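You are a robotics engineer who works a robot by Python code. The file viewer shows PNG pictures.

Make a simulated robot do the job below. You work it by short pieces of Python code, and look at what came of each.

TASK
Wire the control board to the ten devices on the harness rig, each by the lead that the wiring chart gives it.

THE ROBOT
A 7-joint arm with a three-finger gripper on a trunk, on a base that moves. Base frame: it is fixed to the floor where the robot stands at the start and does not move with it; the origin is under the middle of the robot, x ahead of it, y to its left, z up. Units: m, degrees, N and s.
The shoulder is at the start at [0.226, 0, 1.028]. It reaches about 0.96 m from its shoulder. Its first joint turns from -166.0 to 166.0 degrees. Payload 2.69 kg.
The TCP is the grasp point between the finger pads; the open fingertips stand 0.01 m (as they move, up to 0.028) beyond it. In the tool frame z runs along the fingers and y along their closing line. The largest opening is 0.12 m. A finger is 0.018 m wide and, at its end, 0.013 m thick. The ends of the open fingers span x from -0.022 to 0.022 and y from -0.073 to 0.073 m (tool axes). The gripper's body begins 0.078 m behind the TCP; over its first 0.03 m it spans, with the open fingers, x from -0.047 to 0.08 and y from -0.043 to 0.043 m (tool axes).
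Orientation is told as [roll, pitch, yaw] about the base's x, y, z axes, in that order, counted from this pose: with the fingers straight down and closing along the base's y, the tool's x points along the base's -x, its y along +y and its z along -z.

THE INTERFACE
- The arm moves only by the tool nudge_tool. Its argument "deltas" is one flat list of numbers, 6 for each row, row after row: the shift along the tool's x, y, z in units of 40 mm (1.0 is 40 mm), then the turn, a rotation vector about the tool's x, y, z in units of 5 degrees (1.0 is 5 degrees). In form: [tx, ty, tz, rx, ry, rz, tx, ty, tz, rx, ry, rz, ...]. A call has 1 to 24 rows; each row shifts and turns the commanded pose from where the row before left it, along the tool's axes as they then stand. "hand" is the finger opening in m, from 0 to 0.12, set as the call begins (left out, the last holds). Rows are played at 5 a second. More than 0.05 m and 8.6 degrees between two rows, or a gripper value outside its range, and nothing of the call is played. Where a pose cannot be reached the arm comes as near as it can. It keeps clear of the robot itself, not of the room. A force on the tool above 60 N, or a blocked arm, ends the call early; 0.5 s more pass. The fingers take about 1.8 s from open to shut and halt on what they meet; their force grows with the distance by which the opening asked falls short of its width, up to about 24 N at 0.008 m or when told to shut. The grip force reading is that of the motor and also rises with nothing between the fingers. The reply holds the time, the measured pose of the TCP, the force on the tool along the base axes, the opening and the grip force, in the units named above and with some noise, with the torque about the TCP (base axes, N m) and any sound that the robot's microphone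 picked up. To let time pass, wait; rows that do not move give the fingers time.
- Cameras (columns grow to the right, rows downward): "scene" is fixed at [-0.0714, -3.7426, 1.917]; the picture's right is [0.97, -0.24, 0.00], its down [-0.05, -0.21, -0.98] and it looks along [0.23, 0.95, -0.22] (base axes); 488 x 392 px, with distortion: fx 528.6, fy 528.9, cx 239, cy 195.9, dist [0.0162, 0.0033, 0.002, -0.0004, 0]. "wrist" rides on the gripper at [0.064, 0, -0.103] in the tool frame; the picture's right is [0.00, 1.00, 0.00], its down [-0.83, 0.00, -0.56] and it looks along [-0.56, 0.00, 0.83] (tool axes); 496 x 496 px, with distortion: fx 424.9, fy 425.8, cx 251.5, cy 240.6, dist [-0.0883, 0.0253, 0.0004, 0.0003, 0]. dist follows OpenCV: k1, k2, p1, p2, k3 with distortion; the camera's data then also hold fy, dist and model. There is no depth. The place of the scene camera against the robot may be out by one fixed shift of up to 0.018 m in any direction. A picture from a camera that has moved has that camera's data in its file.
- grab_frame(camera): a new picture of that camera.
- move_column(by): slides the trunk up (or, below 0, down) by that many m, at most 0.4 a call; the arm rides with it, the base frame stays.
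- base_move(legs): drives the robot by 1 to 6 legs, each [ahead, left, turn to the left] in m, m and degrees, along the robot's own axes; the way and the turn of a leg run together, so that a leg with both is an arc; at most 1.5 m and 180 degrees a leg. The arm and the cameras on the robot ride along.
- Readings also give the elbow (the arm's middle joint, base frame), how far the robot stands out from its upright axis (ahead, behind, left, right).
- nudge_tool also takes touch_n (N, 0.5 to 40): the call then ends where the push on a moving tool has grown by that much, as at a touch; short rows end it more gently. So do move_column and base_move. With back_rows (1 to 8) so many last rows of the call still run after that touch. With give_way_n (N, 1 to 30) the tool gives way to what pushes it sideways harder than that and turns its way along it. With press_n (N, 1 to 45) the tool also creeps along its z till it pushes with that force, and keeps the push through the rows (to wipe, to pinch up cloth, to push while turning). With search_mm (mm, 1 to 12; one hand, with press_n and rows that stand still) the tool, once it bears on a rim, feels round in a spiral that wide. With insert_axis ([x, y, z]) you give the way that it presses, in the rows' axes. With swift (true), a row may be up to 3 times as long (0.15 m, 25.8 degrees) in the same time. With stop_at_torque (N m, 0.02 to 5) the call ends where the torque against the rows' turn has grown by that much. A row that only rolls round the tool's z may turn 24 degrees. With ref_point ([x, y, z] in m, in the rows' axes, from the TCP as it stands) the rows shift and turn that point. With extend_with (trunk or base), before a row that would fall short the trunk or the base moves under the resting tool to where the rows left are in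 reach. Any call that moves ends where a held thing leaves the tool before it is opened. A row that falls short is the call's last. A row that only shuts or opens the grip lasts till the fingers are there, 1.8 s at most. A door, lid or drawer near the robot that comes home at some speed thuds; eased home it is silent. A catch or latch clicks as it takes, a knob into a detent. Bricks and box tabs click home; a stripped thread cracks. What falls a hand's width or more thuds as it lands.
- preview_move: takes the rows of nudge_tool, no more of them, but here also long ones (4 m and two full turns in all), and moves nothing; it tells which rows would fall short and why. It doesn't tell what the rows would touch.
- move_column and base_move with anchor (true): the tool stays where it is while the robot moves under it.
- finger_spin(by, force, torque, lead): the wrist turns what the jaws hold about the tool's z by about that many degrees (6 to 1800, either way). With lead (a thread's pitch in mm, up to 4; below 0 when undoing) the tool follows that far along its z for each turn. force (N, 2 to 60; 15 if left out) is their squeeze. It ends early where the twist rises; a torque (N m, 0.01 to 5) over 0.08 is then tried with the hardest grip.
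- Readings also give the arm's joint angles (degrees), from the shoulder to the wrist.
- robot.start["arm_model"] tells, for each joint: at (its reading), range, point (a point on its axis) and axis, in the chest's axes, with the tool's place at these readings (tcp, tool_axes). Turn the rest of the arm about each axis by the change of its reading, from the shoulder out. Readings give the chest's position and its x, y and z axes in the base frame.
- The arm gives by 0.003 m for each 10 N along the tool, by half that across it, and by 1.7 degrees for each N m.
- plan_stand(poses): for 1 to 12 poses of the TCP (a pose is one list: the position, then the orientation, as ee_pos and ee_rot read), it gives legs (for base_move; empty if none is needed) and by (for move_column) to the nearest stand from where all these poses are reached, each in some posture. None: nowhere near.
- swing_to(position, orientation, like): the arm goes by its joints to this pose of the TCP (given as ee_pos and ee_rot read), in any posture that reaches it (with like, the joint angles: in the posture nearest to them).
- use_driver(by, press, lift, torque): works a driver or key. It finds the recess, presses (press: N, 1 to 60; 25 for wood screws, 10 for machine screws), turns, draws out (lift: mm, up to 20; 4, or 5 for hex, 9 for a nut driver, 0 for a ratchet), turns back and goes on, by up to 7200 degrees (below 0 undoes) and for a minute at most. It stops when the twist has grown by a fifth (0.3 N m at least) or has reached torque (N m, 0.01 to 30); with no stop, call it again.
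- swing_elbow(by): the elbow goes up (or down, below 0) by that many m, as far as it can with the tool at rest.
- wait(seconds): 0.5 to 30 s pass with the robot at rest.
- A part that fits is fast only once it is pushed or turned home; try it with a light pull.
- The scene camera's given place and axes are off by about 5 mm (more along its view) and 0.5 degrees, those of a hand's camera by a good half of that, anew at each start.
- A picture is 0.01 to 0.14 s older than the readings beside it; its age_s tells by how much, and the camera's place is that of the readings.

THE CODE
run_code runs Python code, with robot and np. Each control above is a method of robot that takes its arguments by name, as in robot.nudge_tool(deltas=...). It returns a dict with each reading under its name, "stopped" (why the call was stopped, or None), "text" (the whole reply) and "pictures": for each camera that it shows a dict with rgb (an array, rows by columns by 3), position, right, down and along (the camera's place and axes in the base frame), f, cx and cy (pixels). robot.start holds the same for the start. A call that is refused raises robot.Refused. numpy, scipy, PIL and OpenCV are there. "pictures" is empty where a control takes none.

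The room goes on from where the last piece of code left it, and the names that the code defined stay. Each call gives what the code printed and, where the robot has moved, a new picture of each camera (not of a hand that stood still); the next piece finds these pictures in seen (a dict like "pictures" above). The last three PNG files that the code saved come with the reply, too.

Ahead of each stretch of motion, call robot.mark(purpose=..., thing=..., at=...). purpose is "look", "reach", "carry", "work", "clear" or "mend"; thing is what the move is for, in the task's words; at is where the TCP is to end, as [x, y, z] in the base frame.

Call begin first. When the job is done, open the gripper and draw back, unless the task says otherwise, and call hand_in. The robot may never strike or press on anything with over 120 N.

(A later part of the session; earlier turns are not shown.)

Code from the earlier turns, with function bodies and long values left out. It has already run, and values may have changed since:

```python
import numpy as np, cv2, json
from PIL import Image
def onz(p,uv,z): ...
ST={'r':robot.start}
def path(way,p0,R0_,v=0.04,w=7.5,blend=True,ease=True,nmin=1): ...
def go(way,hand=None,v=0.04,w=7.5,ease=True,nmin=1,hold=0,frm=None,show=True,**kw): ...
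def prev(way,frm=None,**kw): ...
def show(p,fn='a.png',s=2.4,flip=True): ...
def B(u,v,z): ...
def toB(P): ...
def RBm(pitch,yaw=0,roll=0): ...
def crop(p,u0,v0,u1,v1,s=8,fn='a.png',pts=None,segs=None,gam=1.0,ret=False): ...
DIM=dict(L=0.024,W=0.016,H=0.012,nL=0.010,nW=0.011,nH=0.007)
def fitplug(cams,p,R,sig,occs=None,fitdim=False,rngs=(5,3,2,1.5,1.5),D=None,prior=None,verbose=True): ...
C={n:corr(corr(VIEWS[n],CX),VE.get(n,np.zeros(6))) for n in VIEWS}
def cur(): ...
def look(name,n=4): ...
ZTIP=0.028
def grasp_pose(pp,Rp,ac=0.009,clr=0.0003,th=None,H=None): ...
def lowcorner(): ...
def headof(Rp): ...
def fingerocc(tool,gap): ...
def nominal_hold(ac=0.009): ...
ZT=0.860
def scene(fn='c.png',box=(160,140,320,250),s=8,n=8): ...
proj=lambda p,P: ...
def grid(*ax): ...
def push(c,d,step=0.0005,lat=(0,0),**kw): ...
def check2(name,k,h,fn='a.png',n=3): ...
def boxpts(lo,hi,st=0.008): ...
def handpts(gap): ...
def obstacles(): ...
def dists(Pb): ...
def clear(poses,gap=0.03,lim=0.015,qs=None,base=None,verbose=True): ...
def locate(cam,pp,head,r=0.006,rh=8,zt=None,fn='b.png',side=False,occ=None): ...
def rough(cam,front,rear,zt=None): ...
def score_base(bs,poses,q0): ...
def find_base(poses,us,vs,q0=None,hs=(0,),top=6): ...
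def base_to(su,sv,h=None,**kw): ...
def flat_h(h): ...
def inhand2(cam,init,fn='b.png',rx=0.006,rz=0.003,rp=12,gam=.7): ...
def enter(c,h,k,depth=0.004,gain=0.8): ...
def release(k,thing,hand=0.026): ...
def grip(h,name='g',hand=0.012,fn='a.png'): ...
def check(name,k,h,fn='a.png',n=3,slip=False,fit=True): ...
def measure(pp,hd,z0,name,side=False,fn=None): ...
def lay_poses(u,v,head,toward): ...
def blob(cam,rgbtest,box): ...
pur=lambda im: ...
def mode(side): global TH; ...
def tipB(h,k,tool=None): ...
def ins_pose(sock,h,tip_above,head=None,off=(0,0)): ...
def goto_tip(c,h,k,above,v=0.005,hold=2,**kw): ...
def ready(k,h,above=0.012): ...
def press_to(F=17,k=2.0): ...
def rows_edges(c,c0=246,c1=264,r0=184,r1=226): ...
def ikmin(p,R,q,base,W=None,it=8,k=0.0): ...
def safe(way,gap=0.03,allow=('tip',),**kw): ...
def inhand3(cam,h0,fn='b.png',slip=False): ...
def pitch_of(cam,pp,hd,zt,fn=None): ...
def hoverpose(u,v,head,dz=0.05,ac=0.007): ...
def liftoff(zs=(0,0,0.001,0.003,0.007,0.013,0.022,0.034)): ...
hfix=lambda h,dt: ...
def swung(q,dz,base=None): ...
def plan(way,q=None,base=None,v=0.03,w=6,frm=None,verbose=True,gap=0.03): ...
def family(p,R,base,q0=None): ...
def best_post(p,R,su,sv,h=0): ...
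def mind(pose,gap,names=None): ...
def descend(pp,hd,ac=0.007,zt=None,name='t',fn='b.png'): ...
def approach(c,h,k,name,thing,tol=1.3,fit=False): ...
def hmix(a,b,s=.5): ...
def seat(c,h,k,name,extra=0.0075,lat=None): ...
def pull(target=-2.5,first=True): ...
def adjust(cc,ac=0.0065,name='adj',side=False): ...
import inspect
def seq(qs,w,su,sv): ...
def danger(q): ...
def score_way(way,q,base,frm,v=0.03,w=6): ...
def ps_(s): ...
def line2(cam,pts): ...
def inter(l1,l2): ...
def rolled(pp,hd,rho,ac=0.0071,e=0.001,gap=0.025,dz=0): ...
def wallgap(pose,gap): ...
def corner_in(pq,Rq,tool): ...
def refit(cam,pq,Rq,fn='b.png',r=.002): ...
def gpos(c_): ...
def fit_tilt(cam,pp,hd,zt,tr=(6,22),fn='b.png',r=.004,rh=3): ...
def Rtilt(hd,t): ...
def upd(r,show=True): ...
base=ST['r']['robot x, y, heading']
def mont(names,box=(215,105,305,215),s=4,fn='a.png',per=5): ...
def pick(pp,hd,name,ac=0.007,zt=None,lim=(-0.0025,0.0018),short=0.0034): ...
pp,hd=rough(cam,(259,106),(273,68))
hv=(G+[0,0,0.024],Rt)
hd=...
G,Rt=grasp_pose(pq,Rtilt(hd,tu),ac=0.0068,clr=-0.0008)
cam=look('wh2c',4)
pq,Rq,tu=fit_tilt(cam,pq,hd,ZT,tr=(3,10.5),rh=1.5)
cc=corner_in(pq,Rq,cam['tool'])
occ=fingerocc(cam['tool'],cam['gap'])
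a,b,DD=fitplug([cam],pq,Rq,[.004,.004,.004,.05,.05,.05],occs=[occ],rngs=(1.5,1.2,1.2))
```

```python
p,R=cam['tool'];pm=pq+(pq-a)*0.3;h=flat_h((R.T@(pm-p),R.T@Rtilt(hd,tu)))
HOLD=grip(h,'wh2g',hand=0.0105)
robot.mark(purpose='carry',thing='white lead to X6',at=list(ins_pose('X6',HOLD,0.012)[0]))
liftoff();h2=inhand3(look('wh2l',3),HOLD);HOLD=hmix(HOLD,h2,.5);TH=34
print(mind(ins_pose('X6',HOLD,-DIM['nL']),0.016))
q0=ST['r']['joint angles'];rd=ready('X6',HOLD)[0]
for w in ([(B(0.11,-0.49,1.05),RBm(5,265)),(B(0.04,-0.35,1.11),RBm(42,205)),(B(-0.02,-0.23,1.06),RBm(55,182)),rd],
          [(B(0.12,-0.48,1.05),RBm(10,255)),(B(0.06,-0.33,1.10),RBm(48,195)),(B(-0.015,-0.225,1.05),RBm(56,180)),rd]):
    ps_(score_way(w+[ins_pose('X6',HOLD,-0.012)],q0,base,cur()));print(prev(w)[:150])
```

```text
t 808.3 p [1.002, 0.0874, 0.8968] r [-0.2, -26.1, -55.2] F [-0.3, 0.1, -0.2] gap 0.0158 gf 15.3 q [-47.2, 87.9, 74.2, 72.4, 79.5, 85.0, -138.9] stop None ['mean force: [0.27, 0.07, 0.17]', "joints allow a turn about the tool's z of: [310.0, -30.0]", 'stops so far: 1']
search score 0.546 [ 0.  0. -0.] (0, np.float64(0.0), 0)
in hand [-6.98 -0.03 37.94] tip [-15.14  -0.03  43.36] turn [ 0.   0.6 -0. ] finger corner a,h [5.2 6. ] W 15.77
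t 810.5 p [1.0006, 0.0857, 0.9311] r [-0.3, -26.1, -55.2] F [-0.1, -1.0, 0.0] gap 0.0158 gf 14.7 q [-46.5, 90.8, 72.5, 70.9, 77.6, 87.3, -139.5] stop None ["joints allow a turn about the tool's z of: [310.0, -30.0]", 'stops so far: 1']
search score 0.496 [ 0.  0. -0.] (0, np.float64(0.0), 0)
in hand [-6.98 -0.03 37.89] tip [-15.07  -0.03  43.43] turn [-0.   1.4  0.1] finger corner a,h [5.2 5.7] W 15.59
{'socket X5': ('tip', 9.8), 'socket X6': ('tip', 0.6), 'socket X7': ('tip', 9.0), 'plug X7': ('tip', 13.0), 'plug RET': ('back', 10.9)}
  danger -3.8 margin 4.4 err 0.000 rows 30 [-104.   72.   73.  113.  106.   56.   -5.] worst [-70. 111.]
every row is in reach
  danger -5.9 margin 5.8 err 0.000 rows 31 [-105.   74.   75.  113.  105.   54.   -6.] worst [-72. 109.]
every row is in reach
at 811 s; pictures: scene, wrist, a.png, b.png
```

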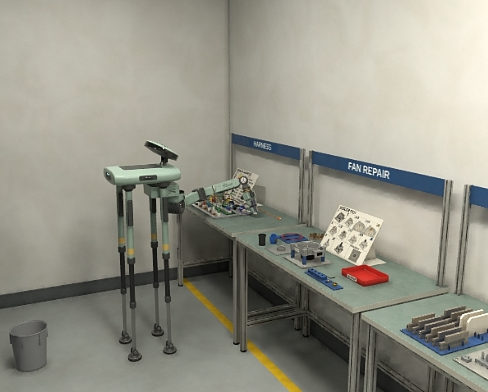

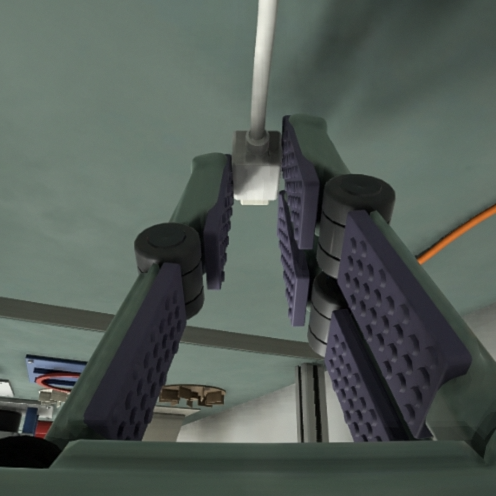

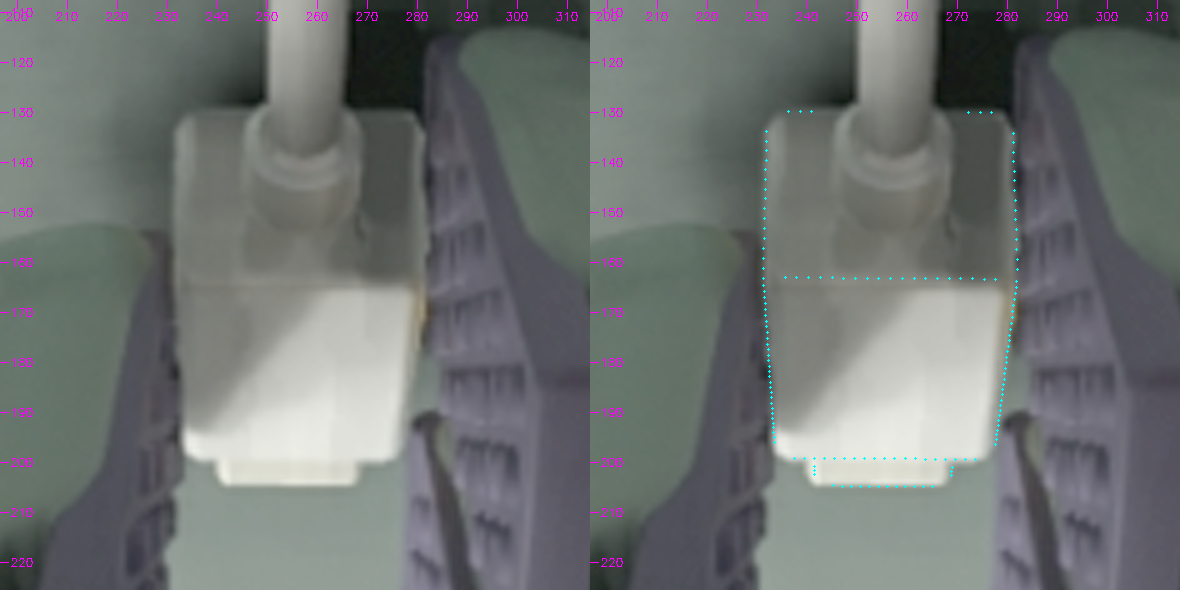

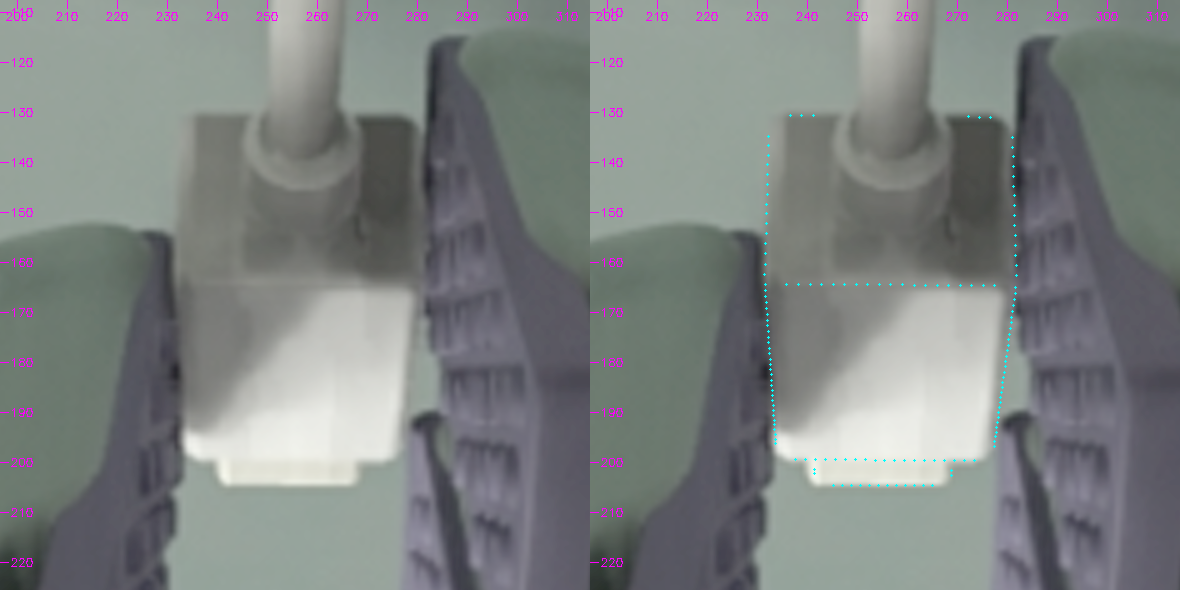

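```python
w=[(B(0.125,-0.495,1.05),RBm(8,258)),(B(0.06,-0.33,1.10),RBm(48,195)),(B(-0.015,-0.225,1.05),RBm(56,180)),rd]
s=score_way(w,q0,base,cur());ps_(s);res=plan(w,gap=0.016);t=prev(w);print(t)
if s[0]<0 and t.startswith('every') and not [k for k in res if k[0]!='body']:
    r=go(w,v=0.025,w=6,hold=2)
    c,h=check('x6a','X6',HOLD);show(c,'b.png',flip=False)
```

```text
danger -5.9 margin 5.3 err 0.000 rows 29 [-103.   79.   69.  112.  100.   57.   -7.] worst [-72. 109.]
plan: err 0.000 margin 5 elbow z 0.97 elbow by body z 1.16 [-103.   79.   69.  112.  100.   57.   -7.] rows 29 near {('body', 'elbow'): (0, np.float64(1.16))}
every row is in reach
t 814.5 p [0.9204, 0.2147, 1.0809] r [6.5, 33.6, -127.0] F [-0.5, -0.2, 0.2] gap 0.0158 gf 15.1 q [-63.8, 110.6, 71.9, 92.9, 98.5, 90.1, -70.9] stop None ["joints allow a turn about the tool's z of: [240.0, -100.0]", 'stops so far: 1']
t 817.7 p [0.7764, 0.3669, 0.9761] r [0.3, 56.0, -168.1] F [-0.2, -0.1, -0.3] gap 0.0158 gf 15.3 q [-103.3, 77.4, 68.8, 112.3, 99.9, 58.5, -6.5] stop None ['mean force: [-0.2, 0.21, 0.2]', "joints allow a turn about the tool's z of: [180.0, -170.0]", 'stops so far: 1']
search score 0.525 [0.  0.  0.3] (0, np.float64(0.5), 0)
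in hand [-7.03  0.01 37.79] tip [-15.09   0.02  43.37] turn [ 0.   0.7 -0.1] finger corner a,h [5.2 5.5] W 15.72
reg {'SPARK': 26, 'X6': 40} rms 0.32 shift [-2.34  0.4  -2.98] [ 0.17  0.34 -0.08]
tip rel socket mm [-3.13 -0.65 38.41] tilt [-0.6 -0.8  0.1]
at 818 s; pictures: scene, wrist, a.png, b.png
```

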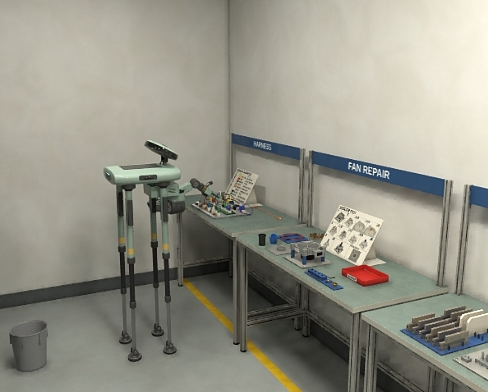

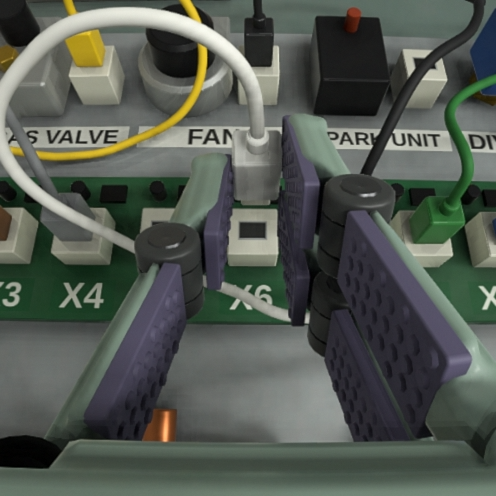

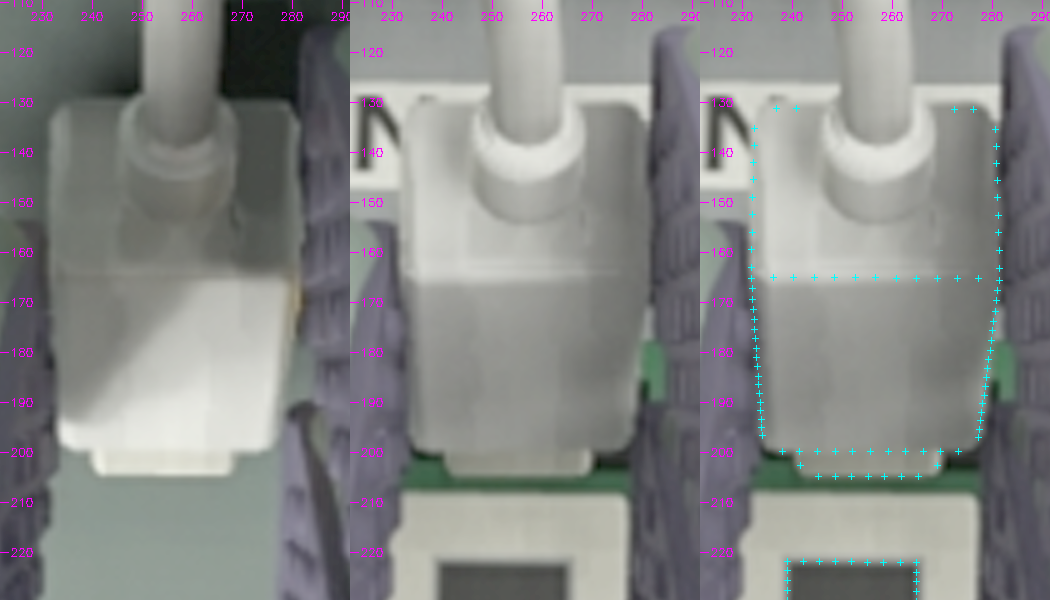

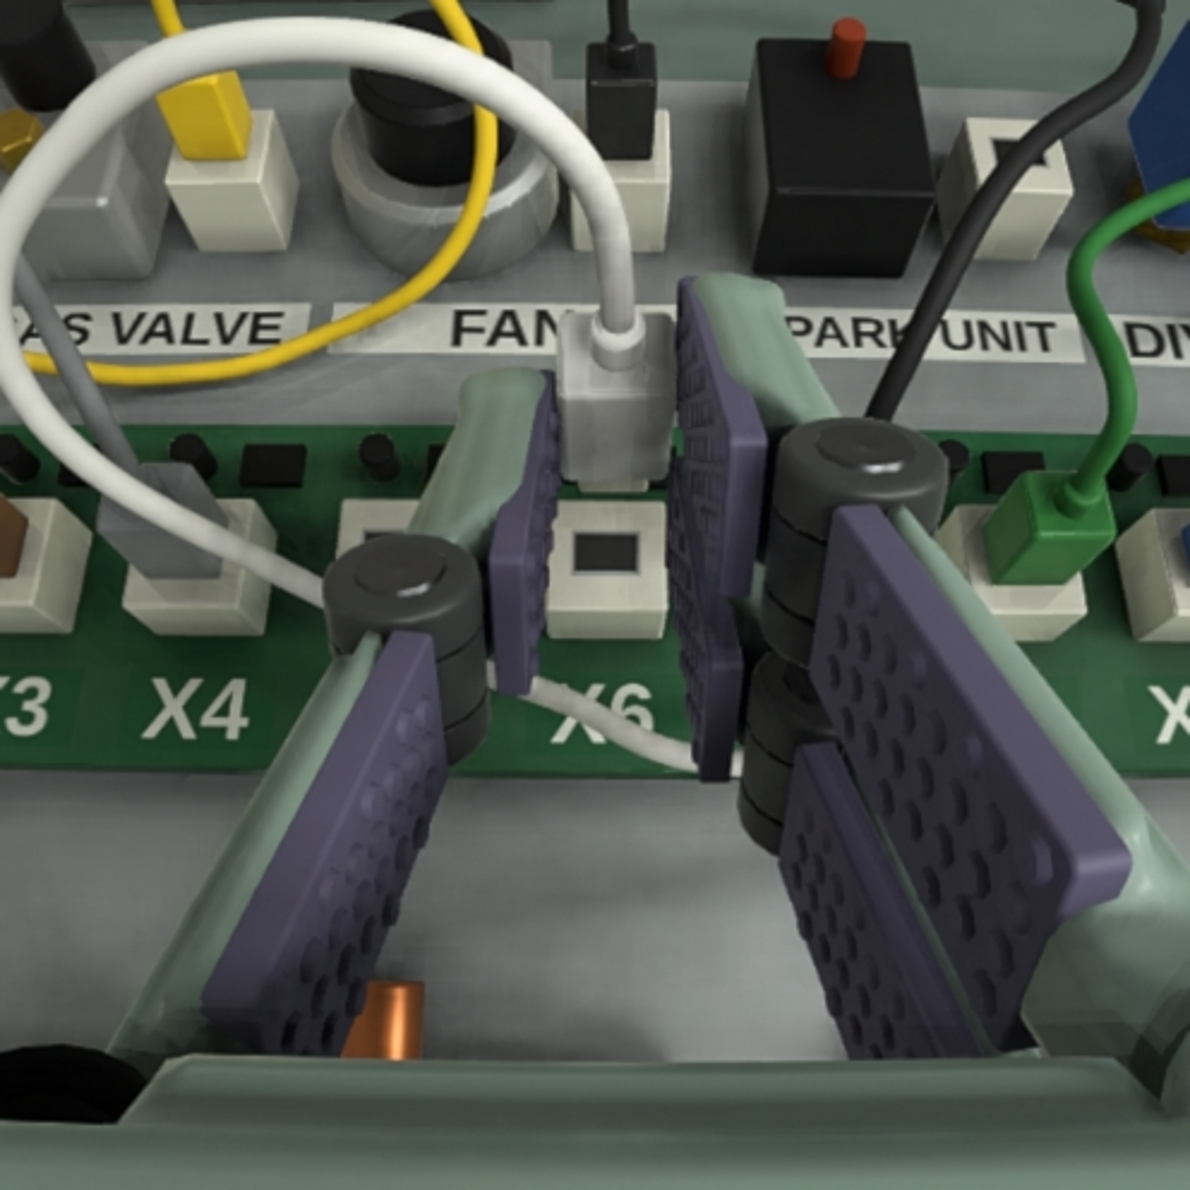

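```python
h=hmix(HOLD,h,.5)
goto_tip(c,h,'X6',0.010,v=0.010,hold=2,touch_n=5)
c,h=check('x6b','X6',h,fit=False);show(c,'b.png',flip=False)
```

```text
t 819.5 p [0.7807, 0.3689, 0.9477] r [-0.7, 55.7, -169.0] F [-0.1, -0.1, -0.3] gap 0.0158 gf 14.8 q [-103.7, 75.1, 71.6, 112.6, 102.9, 56.9, -5.7] stop None ['mean force: [-0.23, 0.08, -0.36]', "joints allow a turn about the tool's z of: [180.0, -180.0]", 'stops so far: 1']
reg {'X5': 31, 'SPARK': 26, 'X6': 27} rms 0.26 shift [-2.57 -0.07 -1.21] [-0.08  0.11  0.01]
tip rel socket mm [ 0.23  0.65 10.7 ] tilt [ 0.2 -0.   0. ]
at 820 s; pictures: scene, wrist, a.png, b.png
```

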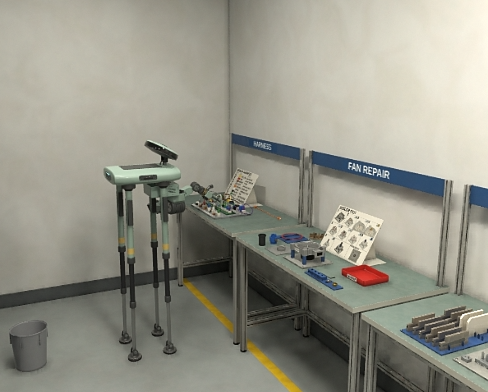

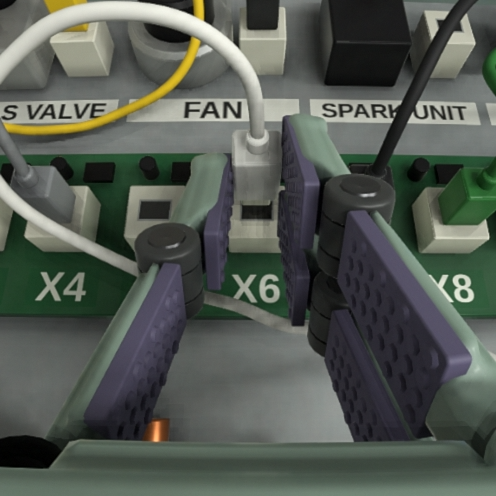

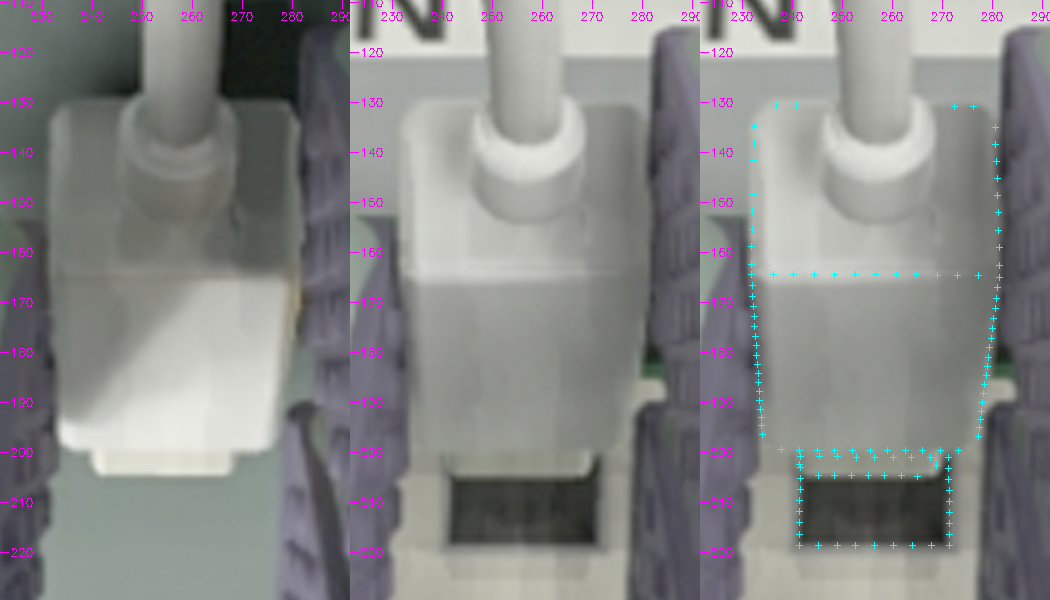

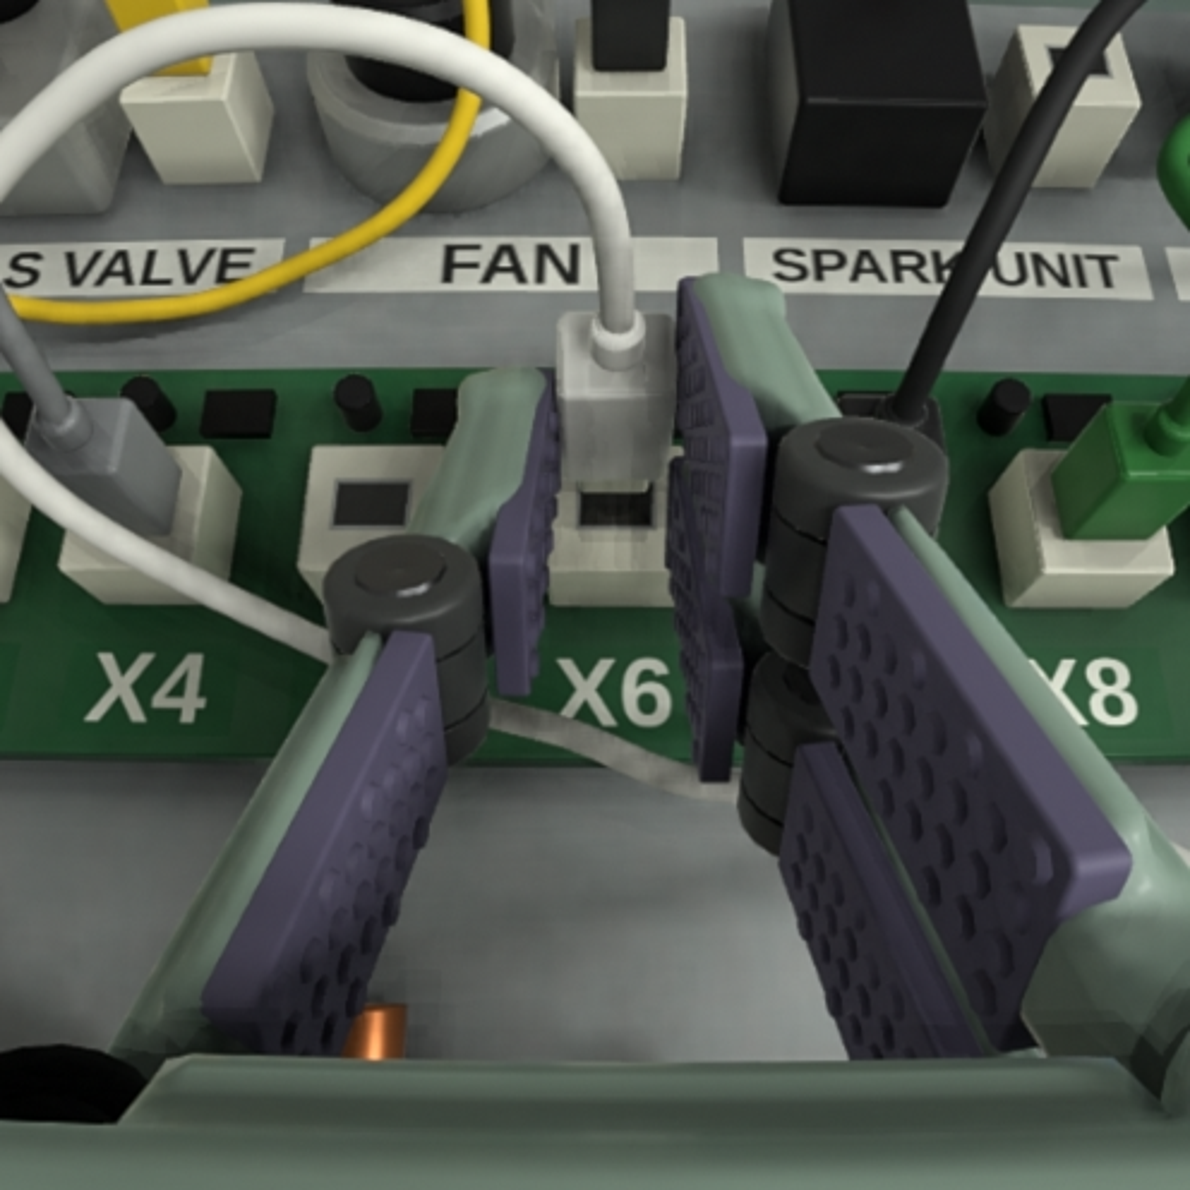

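```python
exec(inspect.getsource(seat).replace("round(DIM['W']-0.008,4)","round(DIM['W']-0.0088,4)"))
c,h=approach(c,h,'X6','x6c','white lead into X6')
```

```text
t 820.4 p [0.7798, 0.3694, 0.9393] r [0.1, 55.6, -168.3] F [-0.4, 0.5, -0.6] gap 0.0158 gf 14.9 q [-103.8, 74.5, 72.2, 112.5, 103.1, 56.7, -5.5] stop None ['mean force: [-0.1, 0.37, -0.32]', "joints allow a turn about the tool's z of: [180.0, -180.0]", 'stops so far: 1']
reg {'X5': 40, 'SPARK': 25, 'X6': 19} rms 0.27 shift [-1.23 -1.54 -0.46] [-0.14  0.07 -0.09]
tip rel socket mm [0.   0.3  3.52] tilt [-0.2  0.3  0.1]
t 822.8 p [0.7798, 0.3676, 0.9368] r [0.0, 55.3, -168.4] F [0.0, -1.4, -0.3] gap 0.0158 gf 15.3 q [-103.9, 74.3, 72.5, 112.7, 103.5, 56.5, -5.6] stop stopped in row 9: the force on the tool changed by as much as was asked; the commanded pose now lies on the row's line, as far along as the tool got ["joints allow a turn about the tool's z of: [180.0, -180.0]", 'stops so far: 1', "stopped in row 9: the force on the tool changed by as much as was asked; the commanded pose now lies on the row's line, as far along as the tool got"]
reg {'X5': 40, 'SPARK': 21, 'X6': 14} rms 0.26 shift [-0.57 -0.83 -0.05] [-0.13  0.07 -0.04]
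tip rel socket mm [ 0.28 -0.62  0.34] tilt [-0.2  0.3  0.1]
at 823 s; pictures: scene, wrist, b.png, a.png
```

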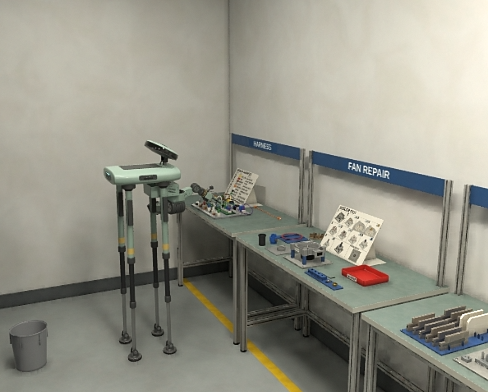

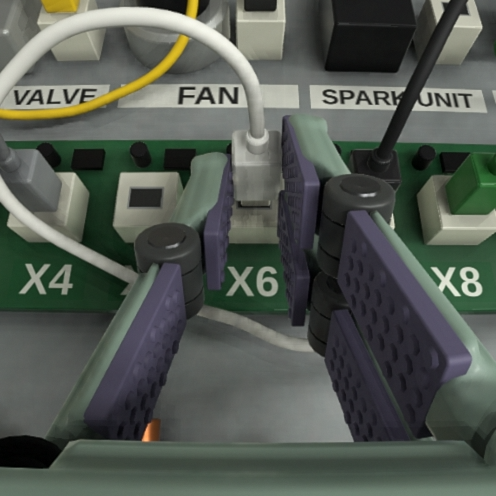

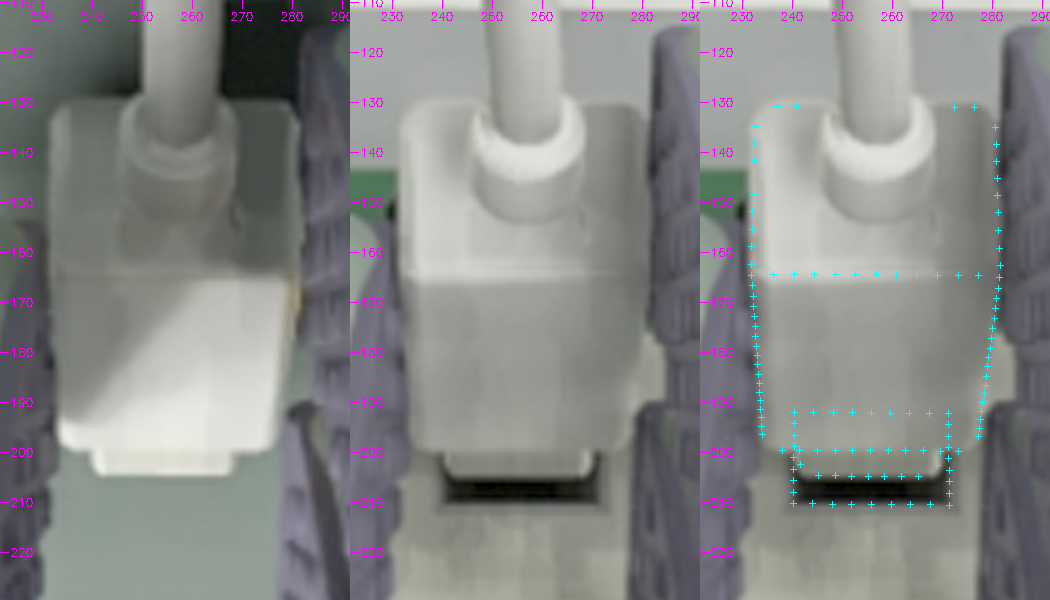

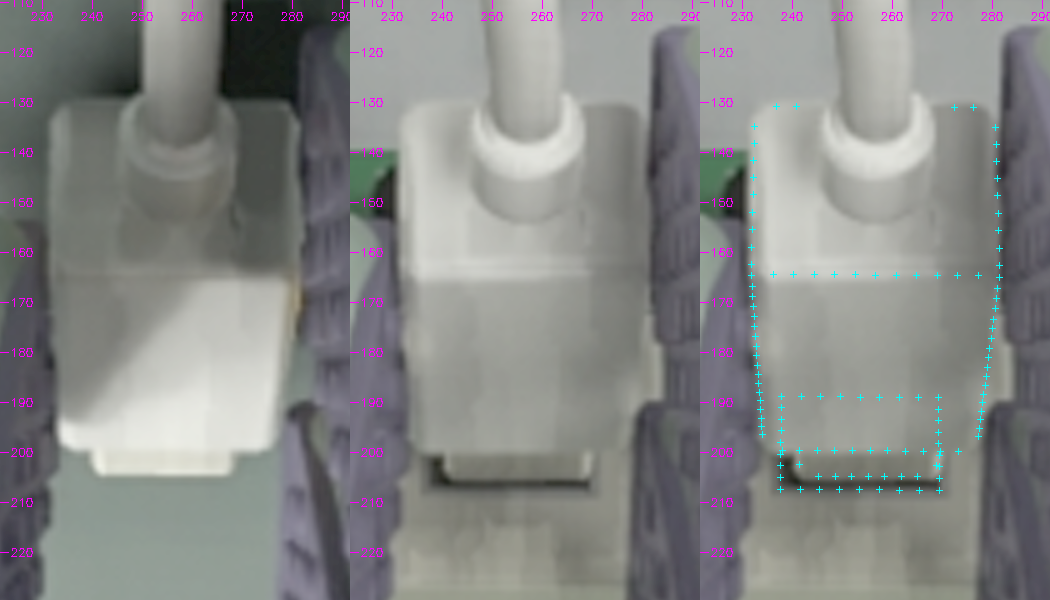

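```python
c,ok=seat(c,h,'X6','x6s',lat=(-0.0001,0.0006))
```

```text
t 826.4 p [0.7799, 0.3686, 0.9281] r [0.0, 56.7, -168.5] F [-3.2, -1.2, 17.2] gap 0.0158 gf 15.0 q [-104.7, 72.6, 73.6, 113.1, 104.8, 54.9, -4.8] stop None ["joints allow a turn about the tool's z of: [180.0, -180.0]", 'stops so far: 1']
sank 8.2 mm
 down 3.9 mm -> 21.1 N, sank 2.1 mm ['heard: snap']
 up 9.3 mm -> 4.5 N []
 up 3.8 mm -> -2.7 N []
pull: rose 1.4 mm holds True
snapped True holds True
at 829 s; pictures: scene, wrist, a.png
```

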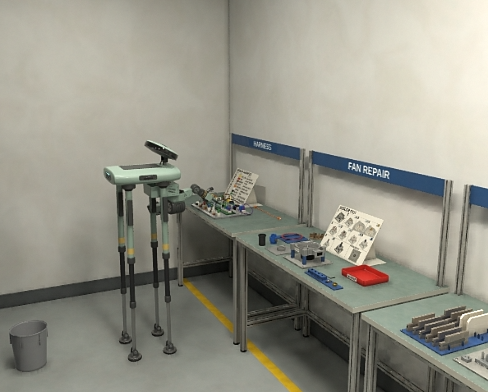

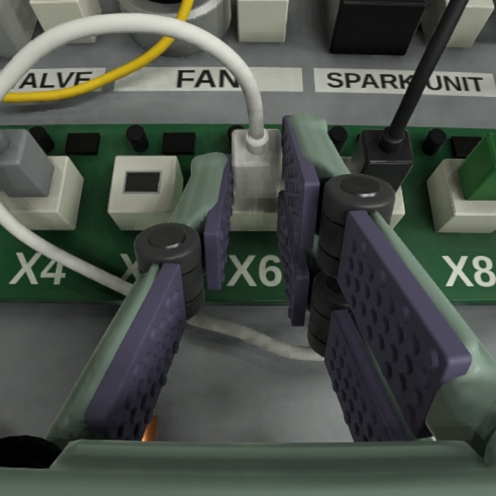

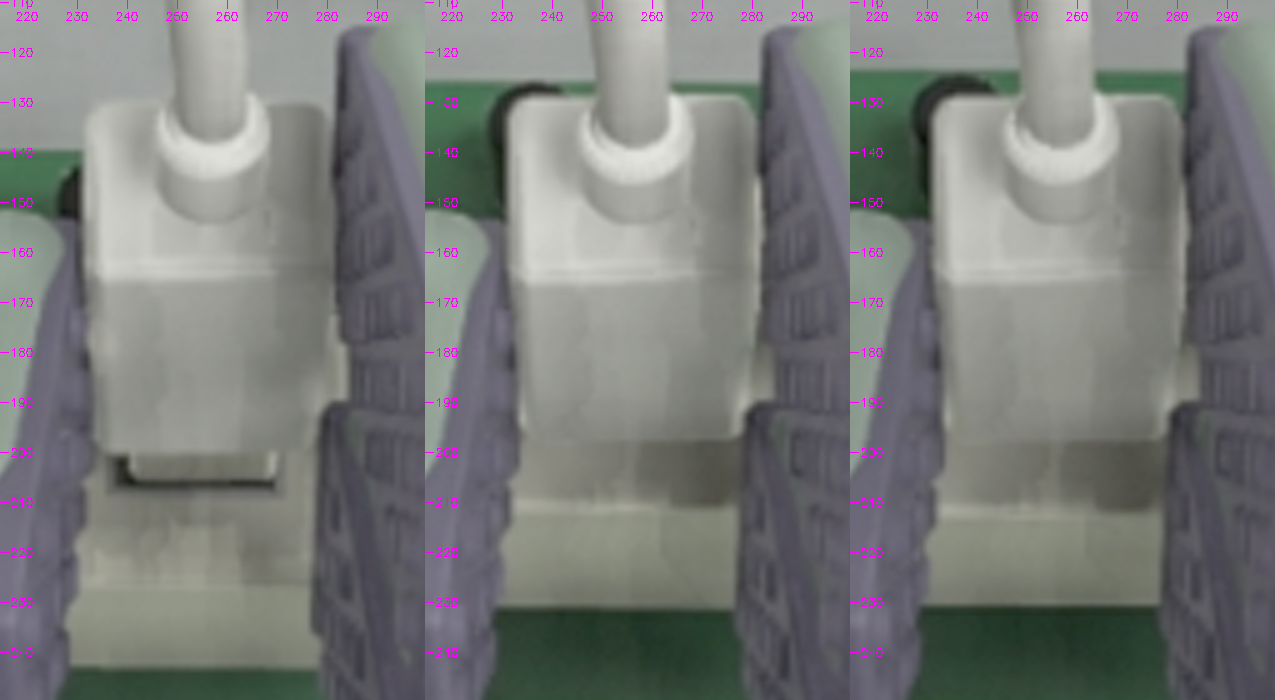

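```python
p,R=cur();back=(p-R[:,2]*0.03+np.array([0,0,0.04]),R)
release('X6','white lead at X6',hand=0.023)
r=go([back,(B(-0.04,-0.215,1.06),RBm(50,180))],v=0.025,w=6)
cam=look('x6_done',3);show(cam,flip=False)
scene(box=(190,175,270,225),s=14,n=12)
```

```text
t 830.2 p [0.7786, 0.3678, 0.9274] r [0.1, 54.9, -168.4] F [-0.2, 0.1, 0.0] gap 0.0233 gf 0.1 q [-104.2, 73.7, 73.4, 112.7, 103.9, 56.5, -5.1] stop None ['mean force: [-0.17, -0.02, 0.19]', "joints allow a turn about the tool's z of: [180.0, -180.0]", 'stops so far: 1']
t 832.0 p [0.7677, 0.36, 1.0603] r [-0.2, 50.7, -168.5] F [0.1, 0.0, -0.4] gap 0.0233 gf 0.0 q [-100.1, 88.3, 61.0, 107.1, 89.9, 67.9, -8.3] stop None ["joints allow a turn about the tool's z of: [180.0, -160.0]", 'stops so far: 1']
at 832 s; pictures: scene, wrist, a.png, c.png
```

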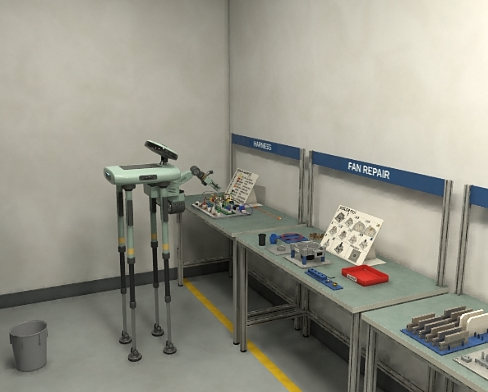

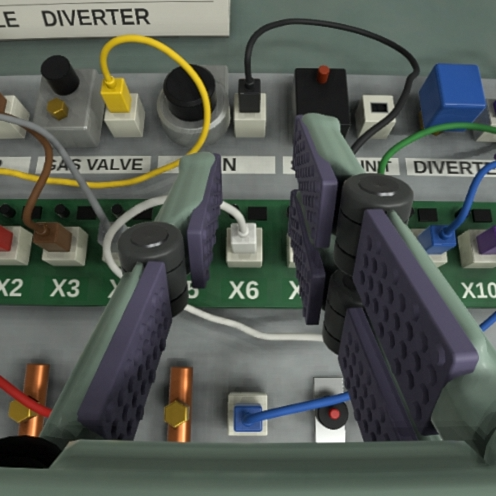

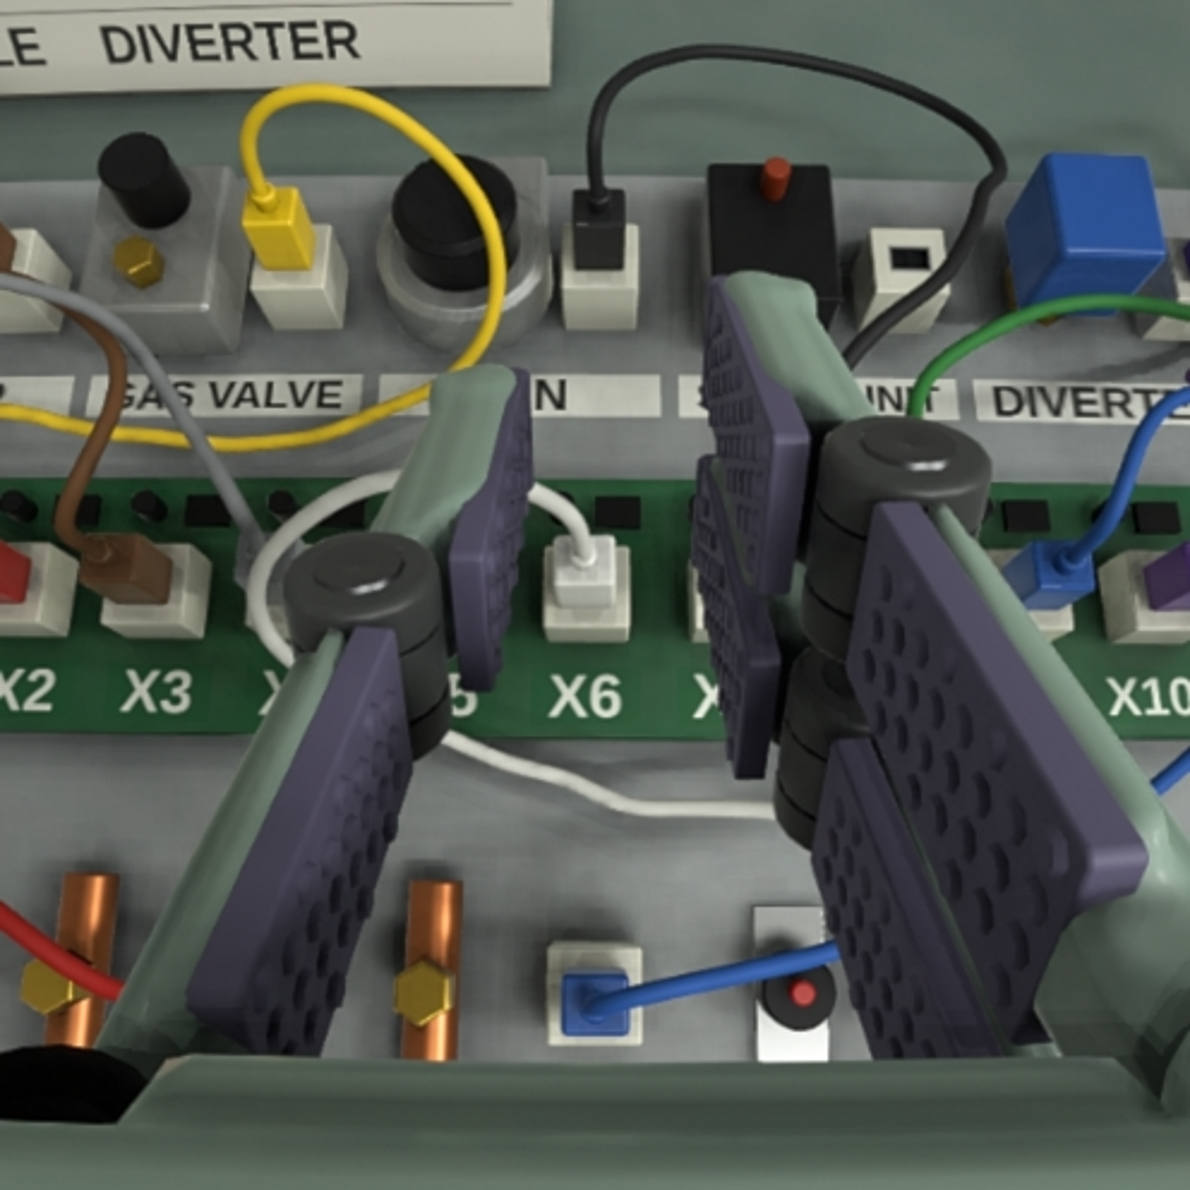

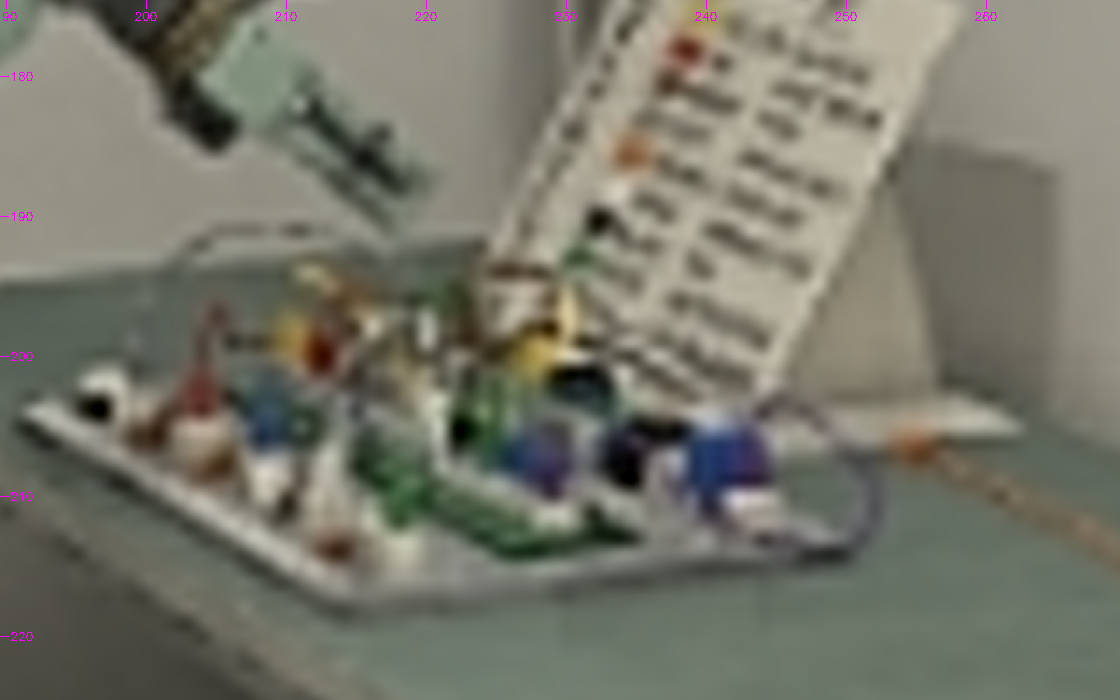

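```python
def dens(P,n=12):
    P=np.array(P,float);return np.concatenate([np.linspace(P[i],P[i+1],n,endpoint=False) for i in range(len(P)-1)]+[P[-1:]])
def curve3(c1,P1,c2,P2,zr=(0.872,1.02)):
    D2=dens(P2);out=[]
    for p_ in P1:
        zs=np.linspace(*zr,300);X=np.array([onz(c1,[p_],z)[0] for z in zs]);uv=proj(c2,X);d=np.linalg.norm(uv[:,None]-D2[None],axis=2).min(1);i=d.argmin();out.append(np.r_[toB(X[i]),d[i]])
    return np.array(out)
cA=C['x6sp'];cB=C['x6_done']
print(curve3(cB,[(243,222),(237,212),(224,205),(163,198),(140,205),(120,218),(108,238)],cA,[(256,135),(254,100),(243,72),(220,50),(190,32),(155,23),(120,22),(80,29),(40,48),(10,75),(-20,120),(-25,170)]).round(3))
print(curve3(cB,[(115,270),(187,308),(215,321),(240,326),(262,336)],cA,[(-20,190),(0,215),(30,238),(70,262),(125,290),(195,322),(240,334),(280,349),(315,355)]).round(3))
print('black')
print(curve3(cB,[(355,148),(375,129),(395,113),(405,95),(415,72),(405,52),(370,33)],C['gn_way'],[(178,440),(188,412),(205,392),(216,365),(220,335),(213,310),(195,292),(150,280),(110,282),(70,298),(40,325),(22,350)]).round(3))
print(curve3(cB,[(355,148),(375,129),(395,113),(405,95),(415,72)],C['x6a'],[(366,172),(385,130),(405,95),(428,63),(450,45),(472,32),(480,10)]).round(3))
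```

```text
[[ 0.006 -0.209  0.932  0.17 ]
 [ 0.005 -0.206  0.951  0.277]
 [ 0.006 -0.199  0.96   0.957]
 [ 0.009 -0.167  0.963  0.173]
 [ 0.007 -0.153  0.957  1.567]
 [ 0.003 -0.139  0.948  0.931]
 [-0.006 -0.13   0.938  0.558]]
[[-0.021 -0.13   0.921  1.007]
 [-0.039 -0.171  0.885  1.185]
 [-0.049 -0.191  0.897  0.944]
 [-0.05  -0.207  0.878  0.888]
 [-0.06  -0.221  0.913  0.699]]
black
[[ 0.085 -0.294  0.881 12.266]
 [ 0.087 -0.303  0.907  3.738]
 [ 0.077 -0.305  0.942  0.705]
 [ 0.08  -0.308  0.956  0.597]
 [ 0.089 -0.311  0.967  0.103]
 [ 0.14  -0.325  0.926  0.604]
 [ 0.164 -0.304  0.918  0.297]]
[[ 0.044 -0.274  0.955  0.062]
 [ 0.047 -0.282  0.971  0.396]
 [ 0.057 -0.294  0.972  0.2  ]
 [ 0.1   -0.319  0.929  0.101]
 [ 0.166 -0.356  0.872  3.695]]
at 832 s; pictures: none, as the robot has not moved
```

```python
TH=33;Hn=nominal_hold(0.007);ST['head']=0
g1=hoverpose(0.303,-0.224,90,0);g1h=hoverpose(0.303,-0.224,90,0.04);g2=hoverpose(0.25,-0.41,-50,0)
for su,sv in [(-0.36,-0.51),(-0.35,-0.50),(-0.35,-0.54),(-0.37,-0.50),(-0.34,-0.52),(-0.36,-0.46)]:
    print(su,sv,[(round(float(b[0]),1),None if b[1] is None else b[1].round(0).astype(int).tolist()) for b in (best_post(*k,su,sv) for k in (g1h,ins_pose('X5',Hn,0),g2,ins_pose('SPARK',Hn,0)))])
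print(mind(g1,0.03),mind(ins_pose('SPARK',Hn,-DIM['nL']),0.016),mind(ins_pose('X5',Hn,-DIM['nL']),0.016))
```

```text
-0.36 -0.51 [(17.4, [-36, 105, 101, 49, 104, 98, 80]), (17.0, [-126, 60, 67, 130, 97, 69, 5]), (24.4, [-68, 99, 89, 90, 64, 62, -148]), (7.3, [-110, 108, 90, 140, 126, 32, -59])]
-0.35 -0.5 [(16.3, [-38, 106, 101, 54, 103, 99, 77]), (14.7, [-128, 59, 68, 132, 96, 69, 5]), (22.4, [-69, 99, 89, 93, 65, 61, -150]), (4.9, [-111, 112, 91, 142, 130, 30, -67])]
-0.35 -0.54 [(18.3, [-39, 105, 101, 51, 105, 97, 82]), (21.7, [-128, 64, 69, 125, 92, 65, 10]), (25.0, [-71, 98, 88, 89, 64, 64, -144]), (9.6, [-114, 107, 90, 137, 119, 29, -49])]
-0.37 -0.5 [(17.5, [-33, 104, 102, 45, 104, 98, 82]), (16.0, [-125, 61, 68, 131, 98, 68, 3]), (23.7, [-66, 99, 89, 88, 65, 62, -148]), (7.6, [-108, 108, 90, 139, 128, 34, -62])]
-0.34 -0.52 [(16.8, [-41, 106, 100, 57, 104, 98, 78]), (17.5, [-128, 58, 66, 129, 94, 71, 9]), (24.6, [-72, 99, 89, 93, 64, 62, -147]), (5.9, [-115, 111, 91, 141, 126, 27, -60])]
-0.36 -0.46 [(15.6, [-33, 108, 108, 53, 97, 97, 75]), (8.8, [-125, 55, 67, 138, 102, 73, -2]), (19.4, [-65, 105, 94, 94, 61, 55, -152]), (2.3, [-105, 115, 91, 145, 137, 35, -78])]
{} {'plug X7': ('palm', 13.0), 'plug X8': ('palm', 10.3), 'plug X9': ('palm', 10.3), 'plug X10': ('palm', 19.0), 'socket SPARK': ('tip', 0.8), 'dev SPARK': ('tip', 2.0), 'dev DIV': ('tip', 14.0)} {'socket X4': ('tip', 9.2), 'plug X4': ('tip', 13.0), 'socket X5': ('tip', 0.8), 'socket X6': ('tip', 9.0), 'plug X6': ('tip', 13.0), 'plug FLOW': ('palm', 10.6), 'plug RET': ('palm', 10.4)}
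at 832 s; pictures: none, as the robot has not moved
```

```python
robot.mark(purpose='reach',thing='orange lead',at=list(g1[0]))
base_to(-0.355,-0.54);base=ST['r']['robot x, y, heading']
cam=look('or_way',3);show(cam,flip=False)
hv=hoverpose(0.303,-0.228,90,0.04)
for w in ([(B(0.21,-0.30,1.06),RBm(15,140)),(B(0.285,-0.275,0.985),RBm(-22,100)),hv],[(B(0.23,-0.28,1.06),RBm(20,150)),(B(0.285,-0.275,0.99),RBm(-18,105)),hv]):
    ps_(score_way(w,ST['r']['joint angles'],base,cur()));print(prev(w)[:150]);plan(w)
    nm,hp=handpts(0.03);print(min(dict(dists(toB(p+hp@R.T)))['chart'].min() for p,R in path(w,*cur(),0.03,6)))
```

```text
t 833.9 p [0.9142, 0.4139, 1.0599] r [-0.2, 50.9, -168.3] F [-0.3, 0.3, -0.2] gap 0.0233 gf 0.0 q [-100.2, 88.3, 61.0, 107.2, 90.0, 67.9, -8.3] stop None ['stops so far: 1']
shoulder [-0.3525 -0.5442  1.028 ]
  danger -11.1 margin 8.7 err 0.000 rows 22 [-39. 105. 101.  49. 104.  96.  83.] worst [-72. 103.]
every row is in reach
plan: err 0.000 margin 9 elbow z 1.04 elbow by body z 1.13 [-39. 105. 101.  49. 104.  96.  83.] rows 22 near {}
0.03450223181958742
  danger -12.0 margin 8.7 err 0.000 rows 22 [-39. 105. 101.  49. 104.  96.  83.] worst [-69. 103.]
every row is in reach
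plan: err 0.000 margin 9 elbow z 1.04 elbow by body z 1.12 [-39. 105. 101.  49. 104.  96.  83.] rows 22 near {}
0.03442272131227217
at 834 s; pictures: scene, wrist, a.png
```

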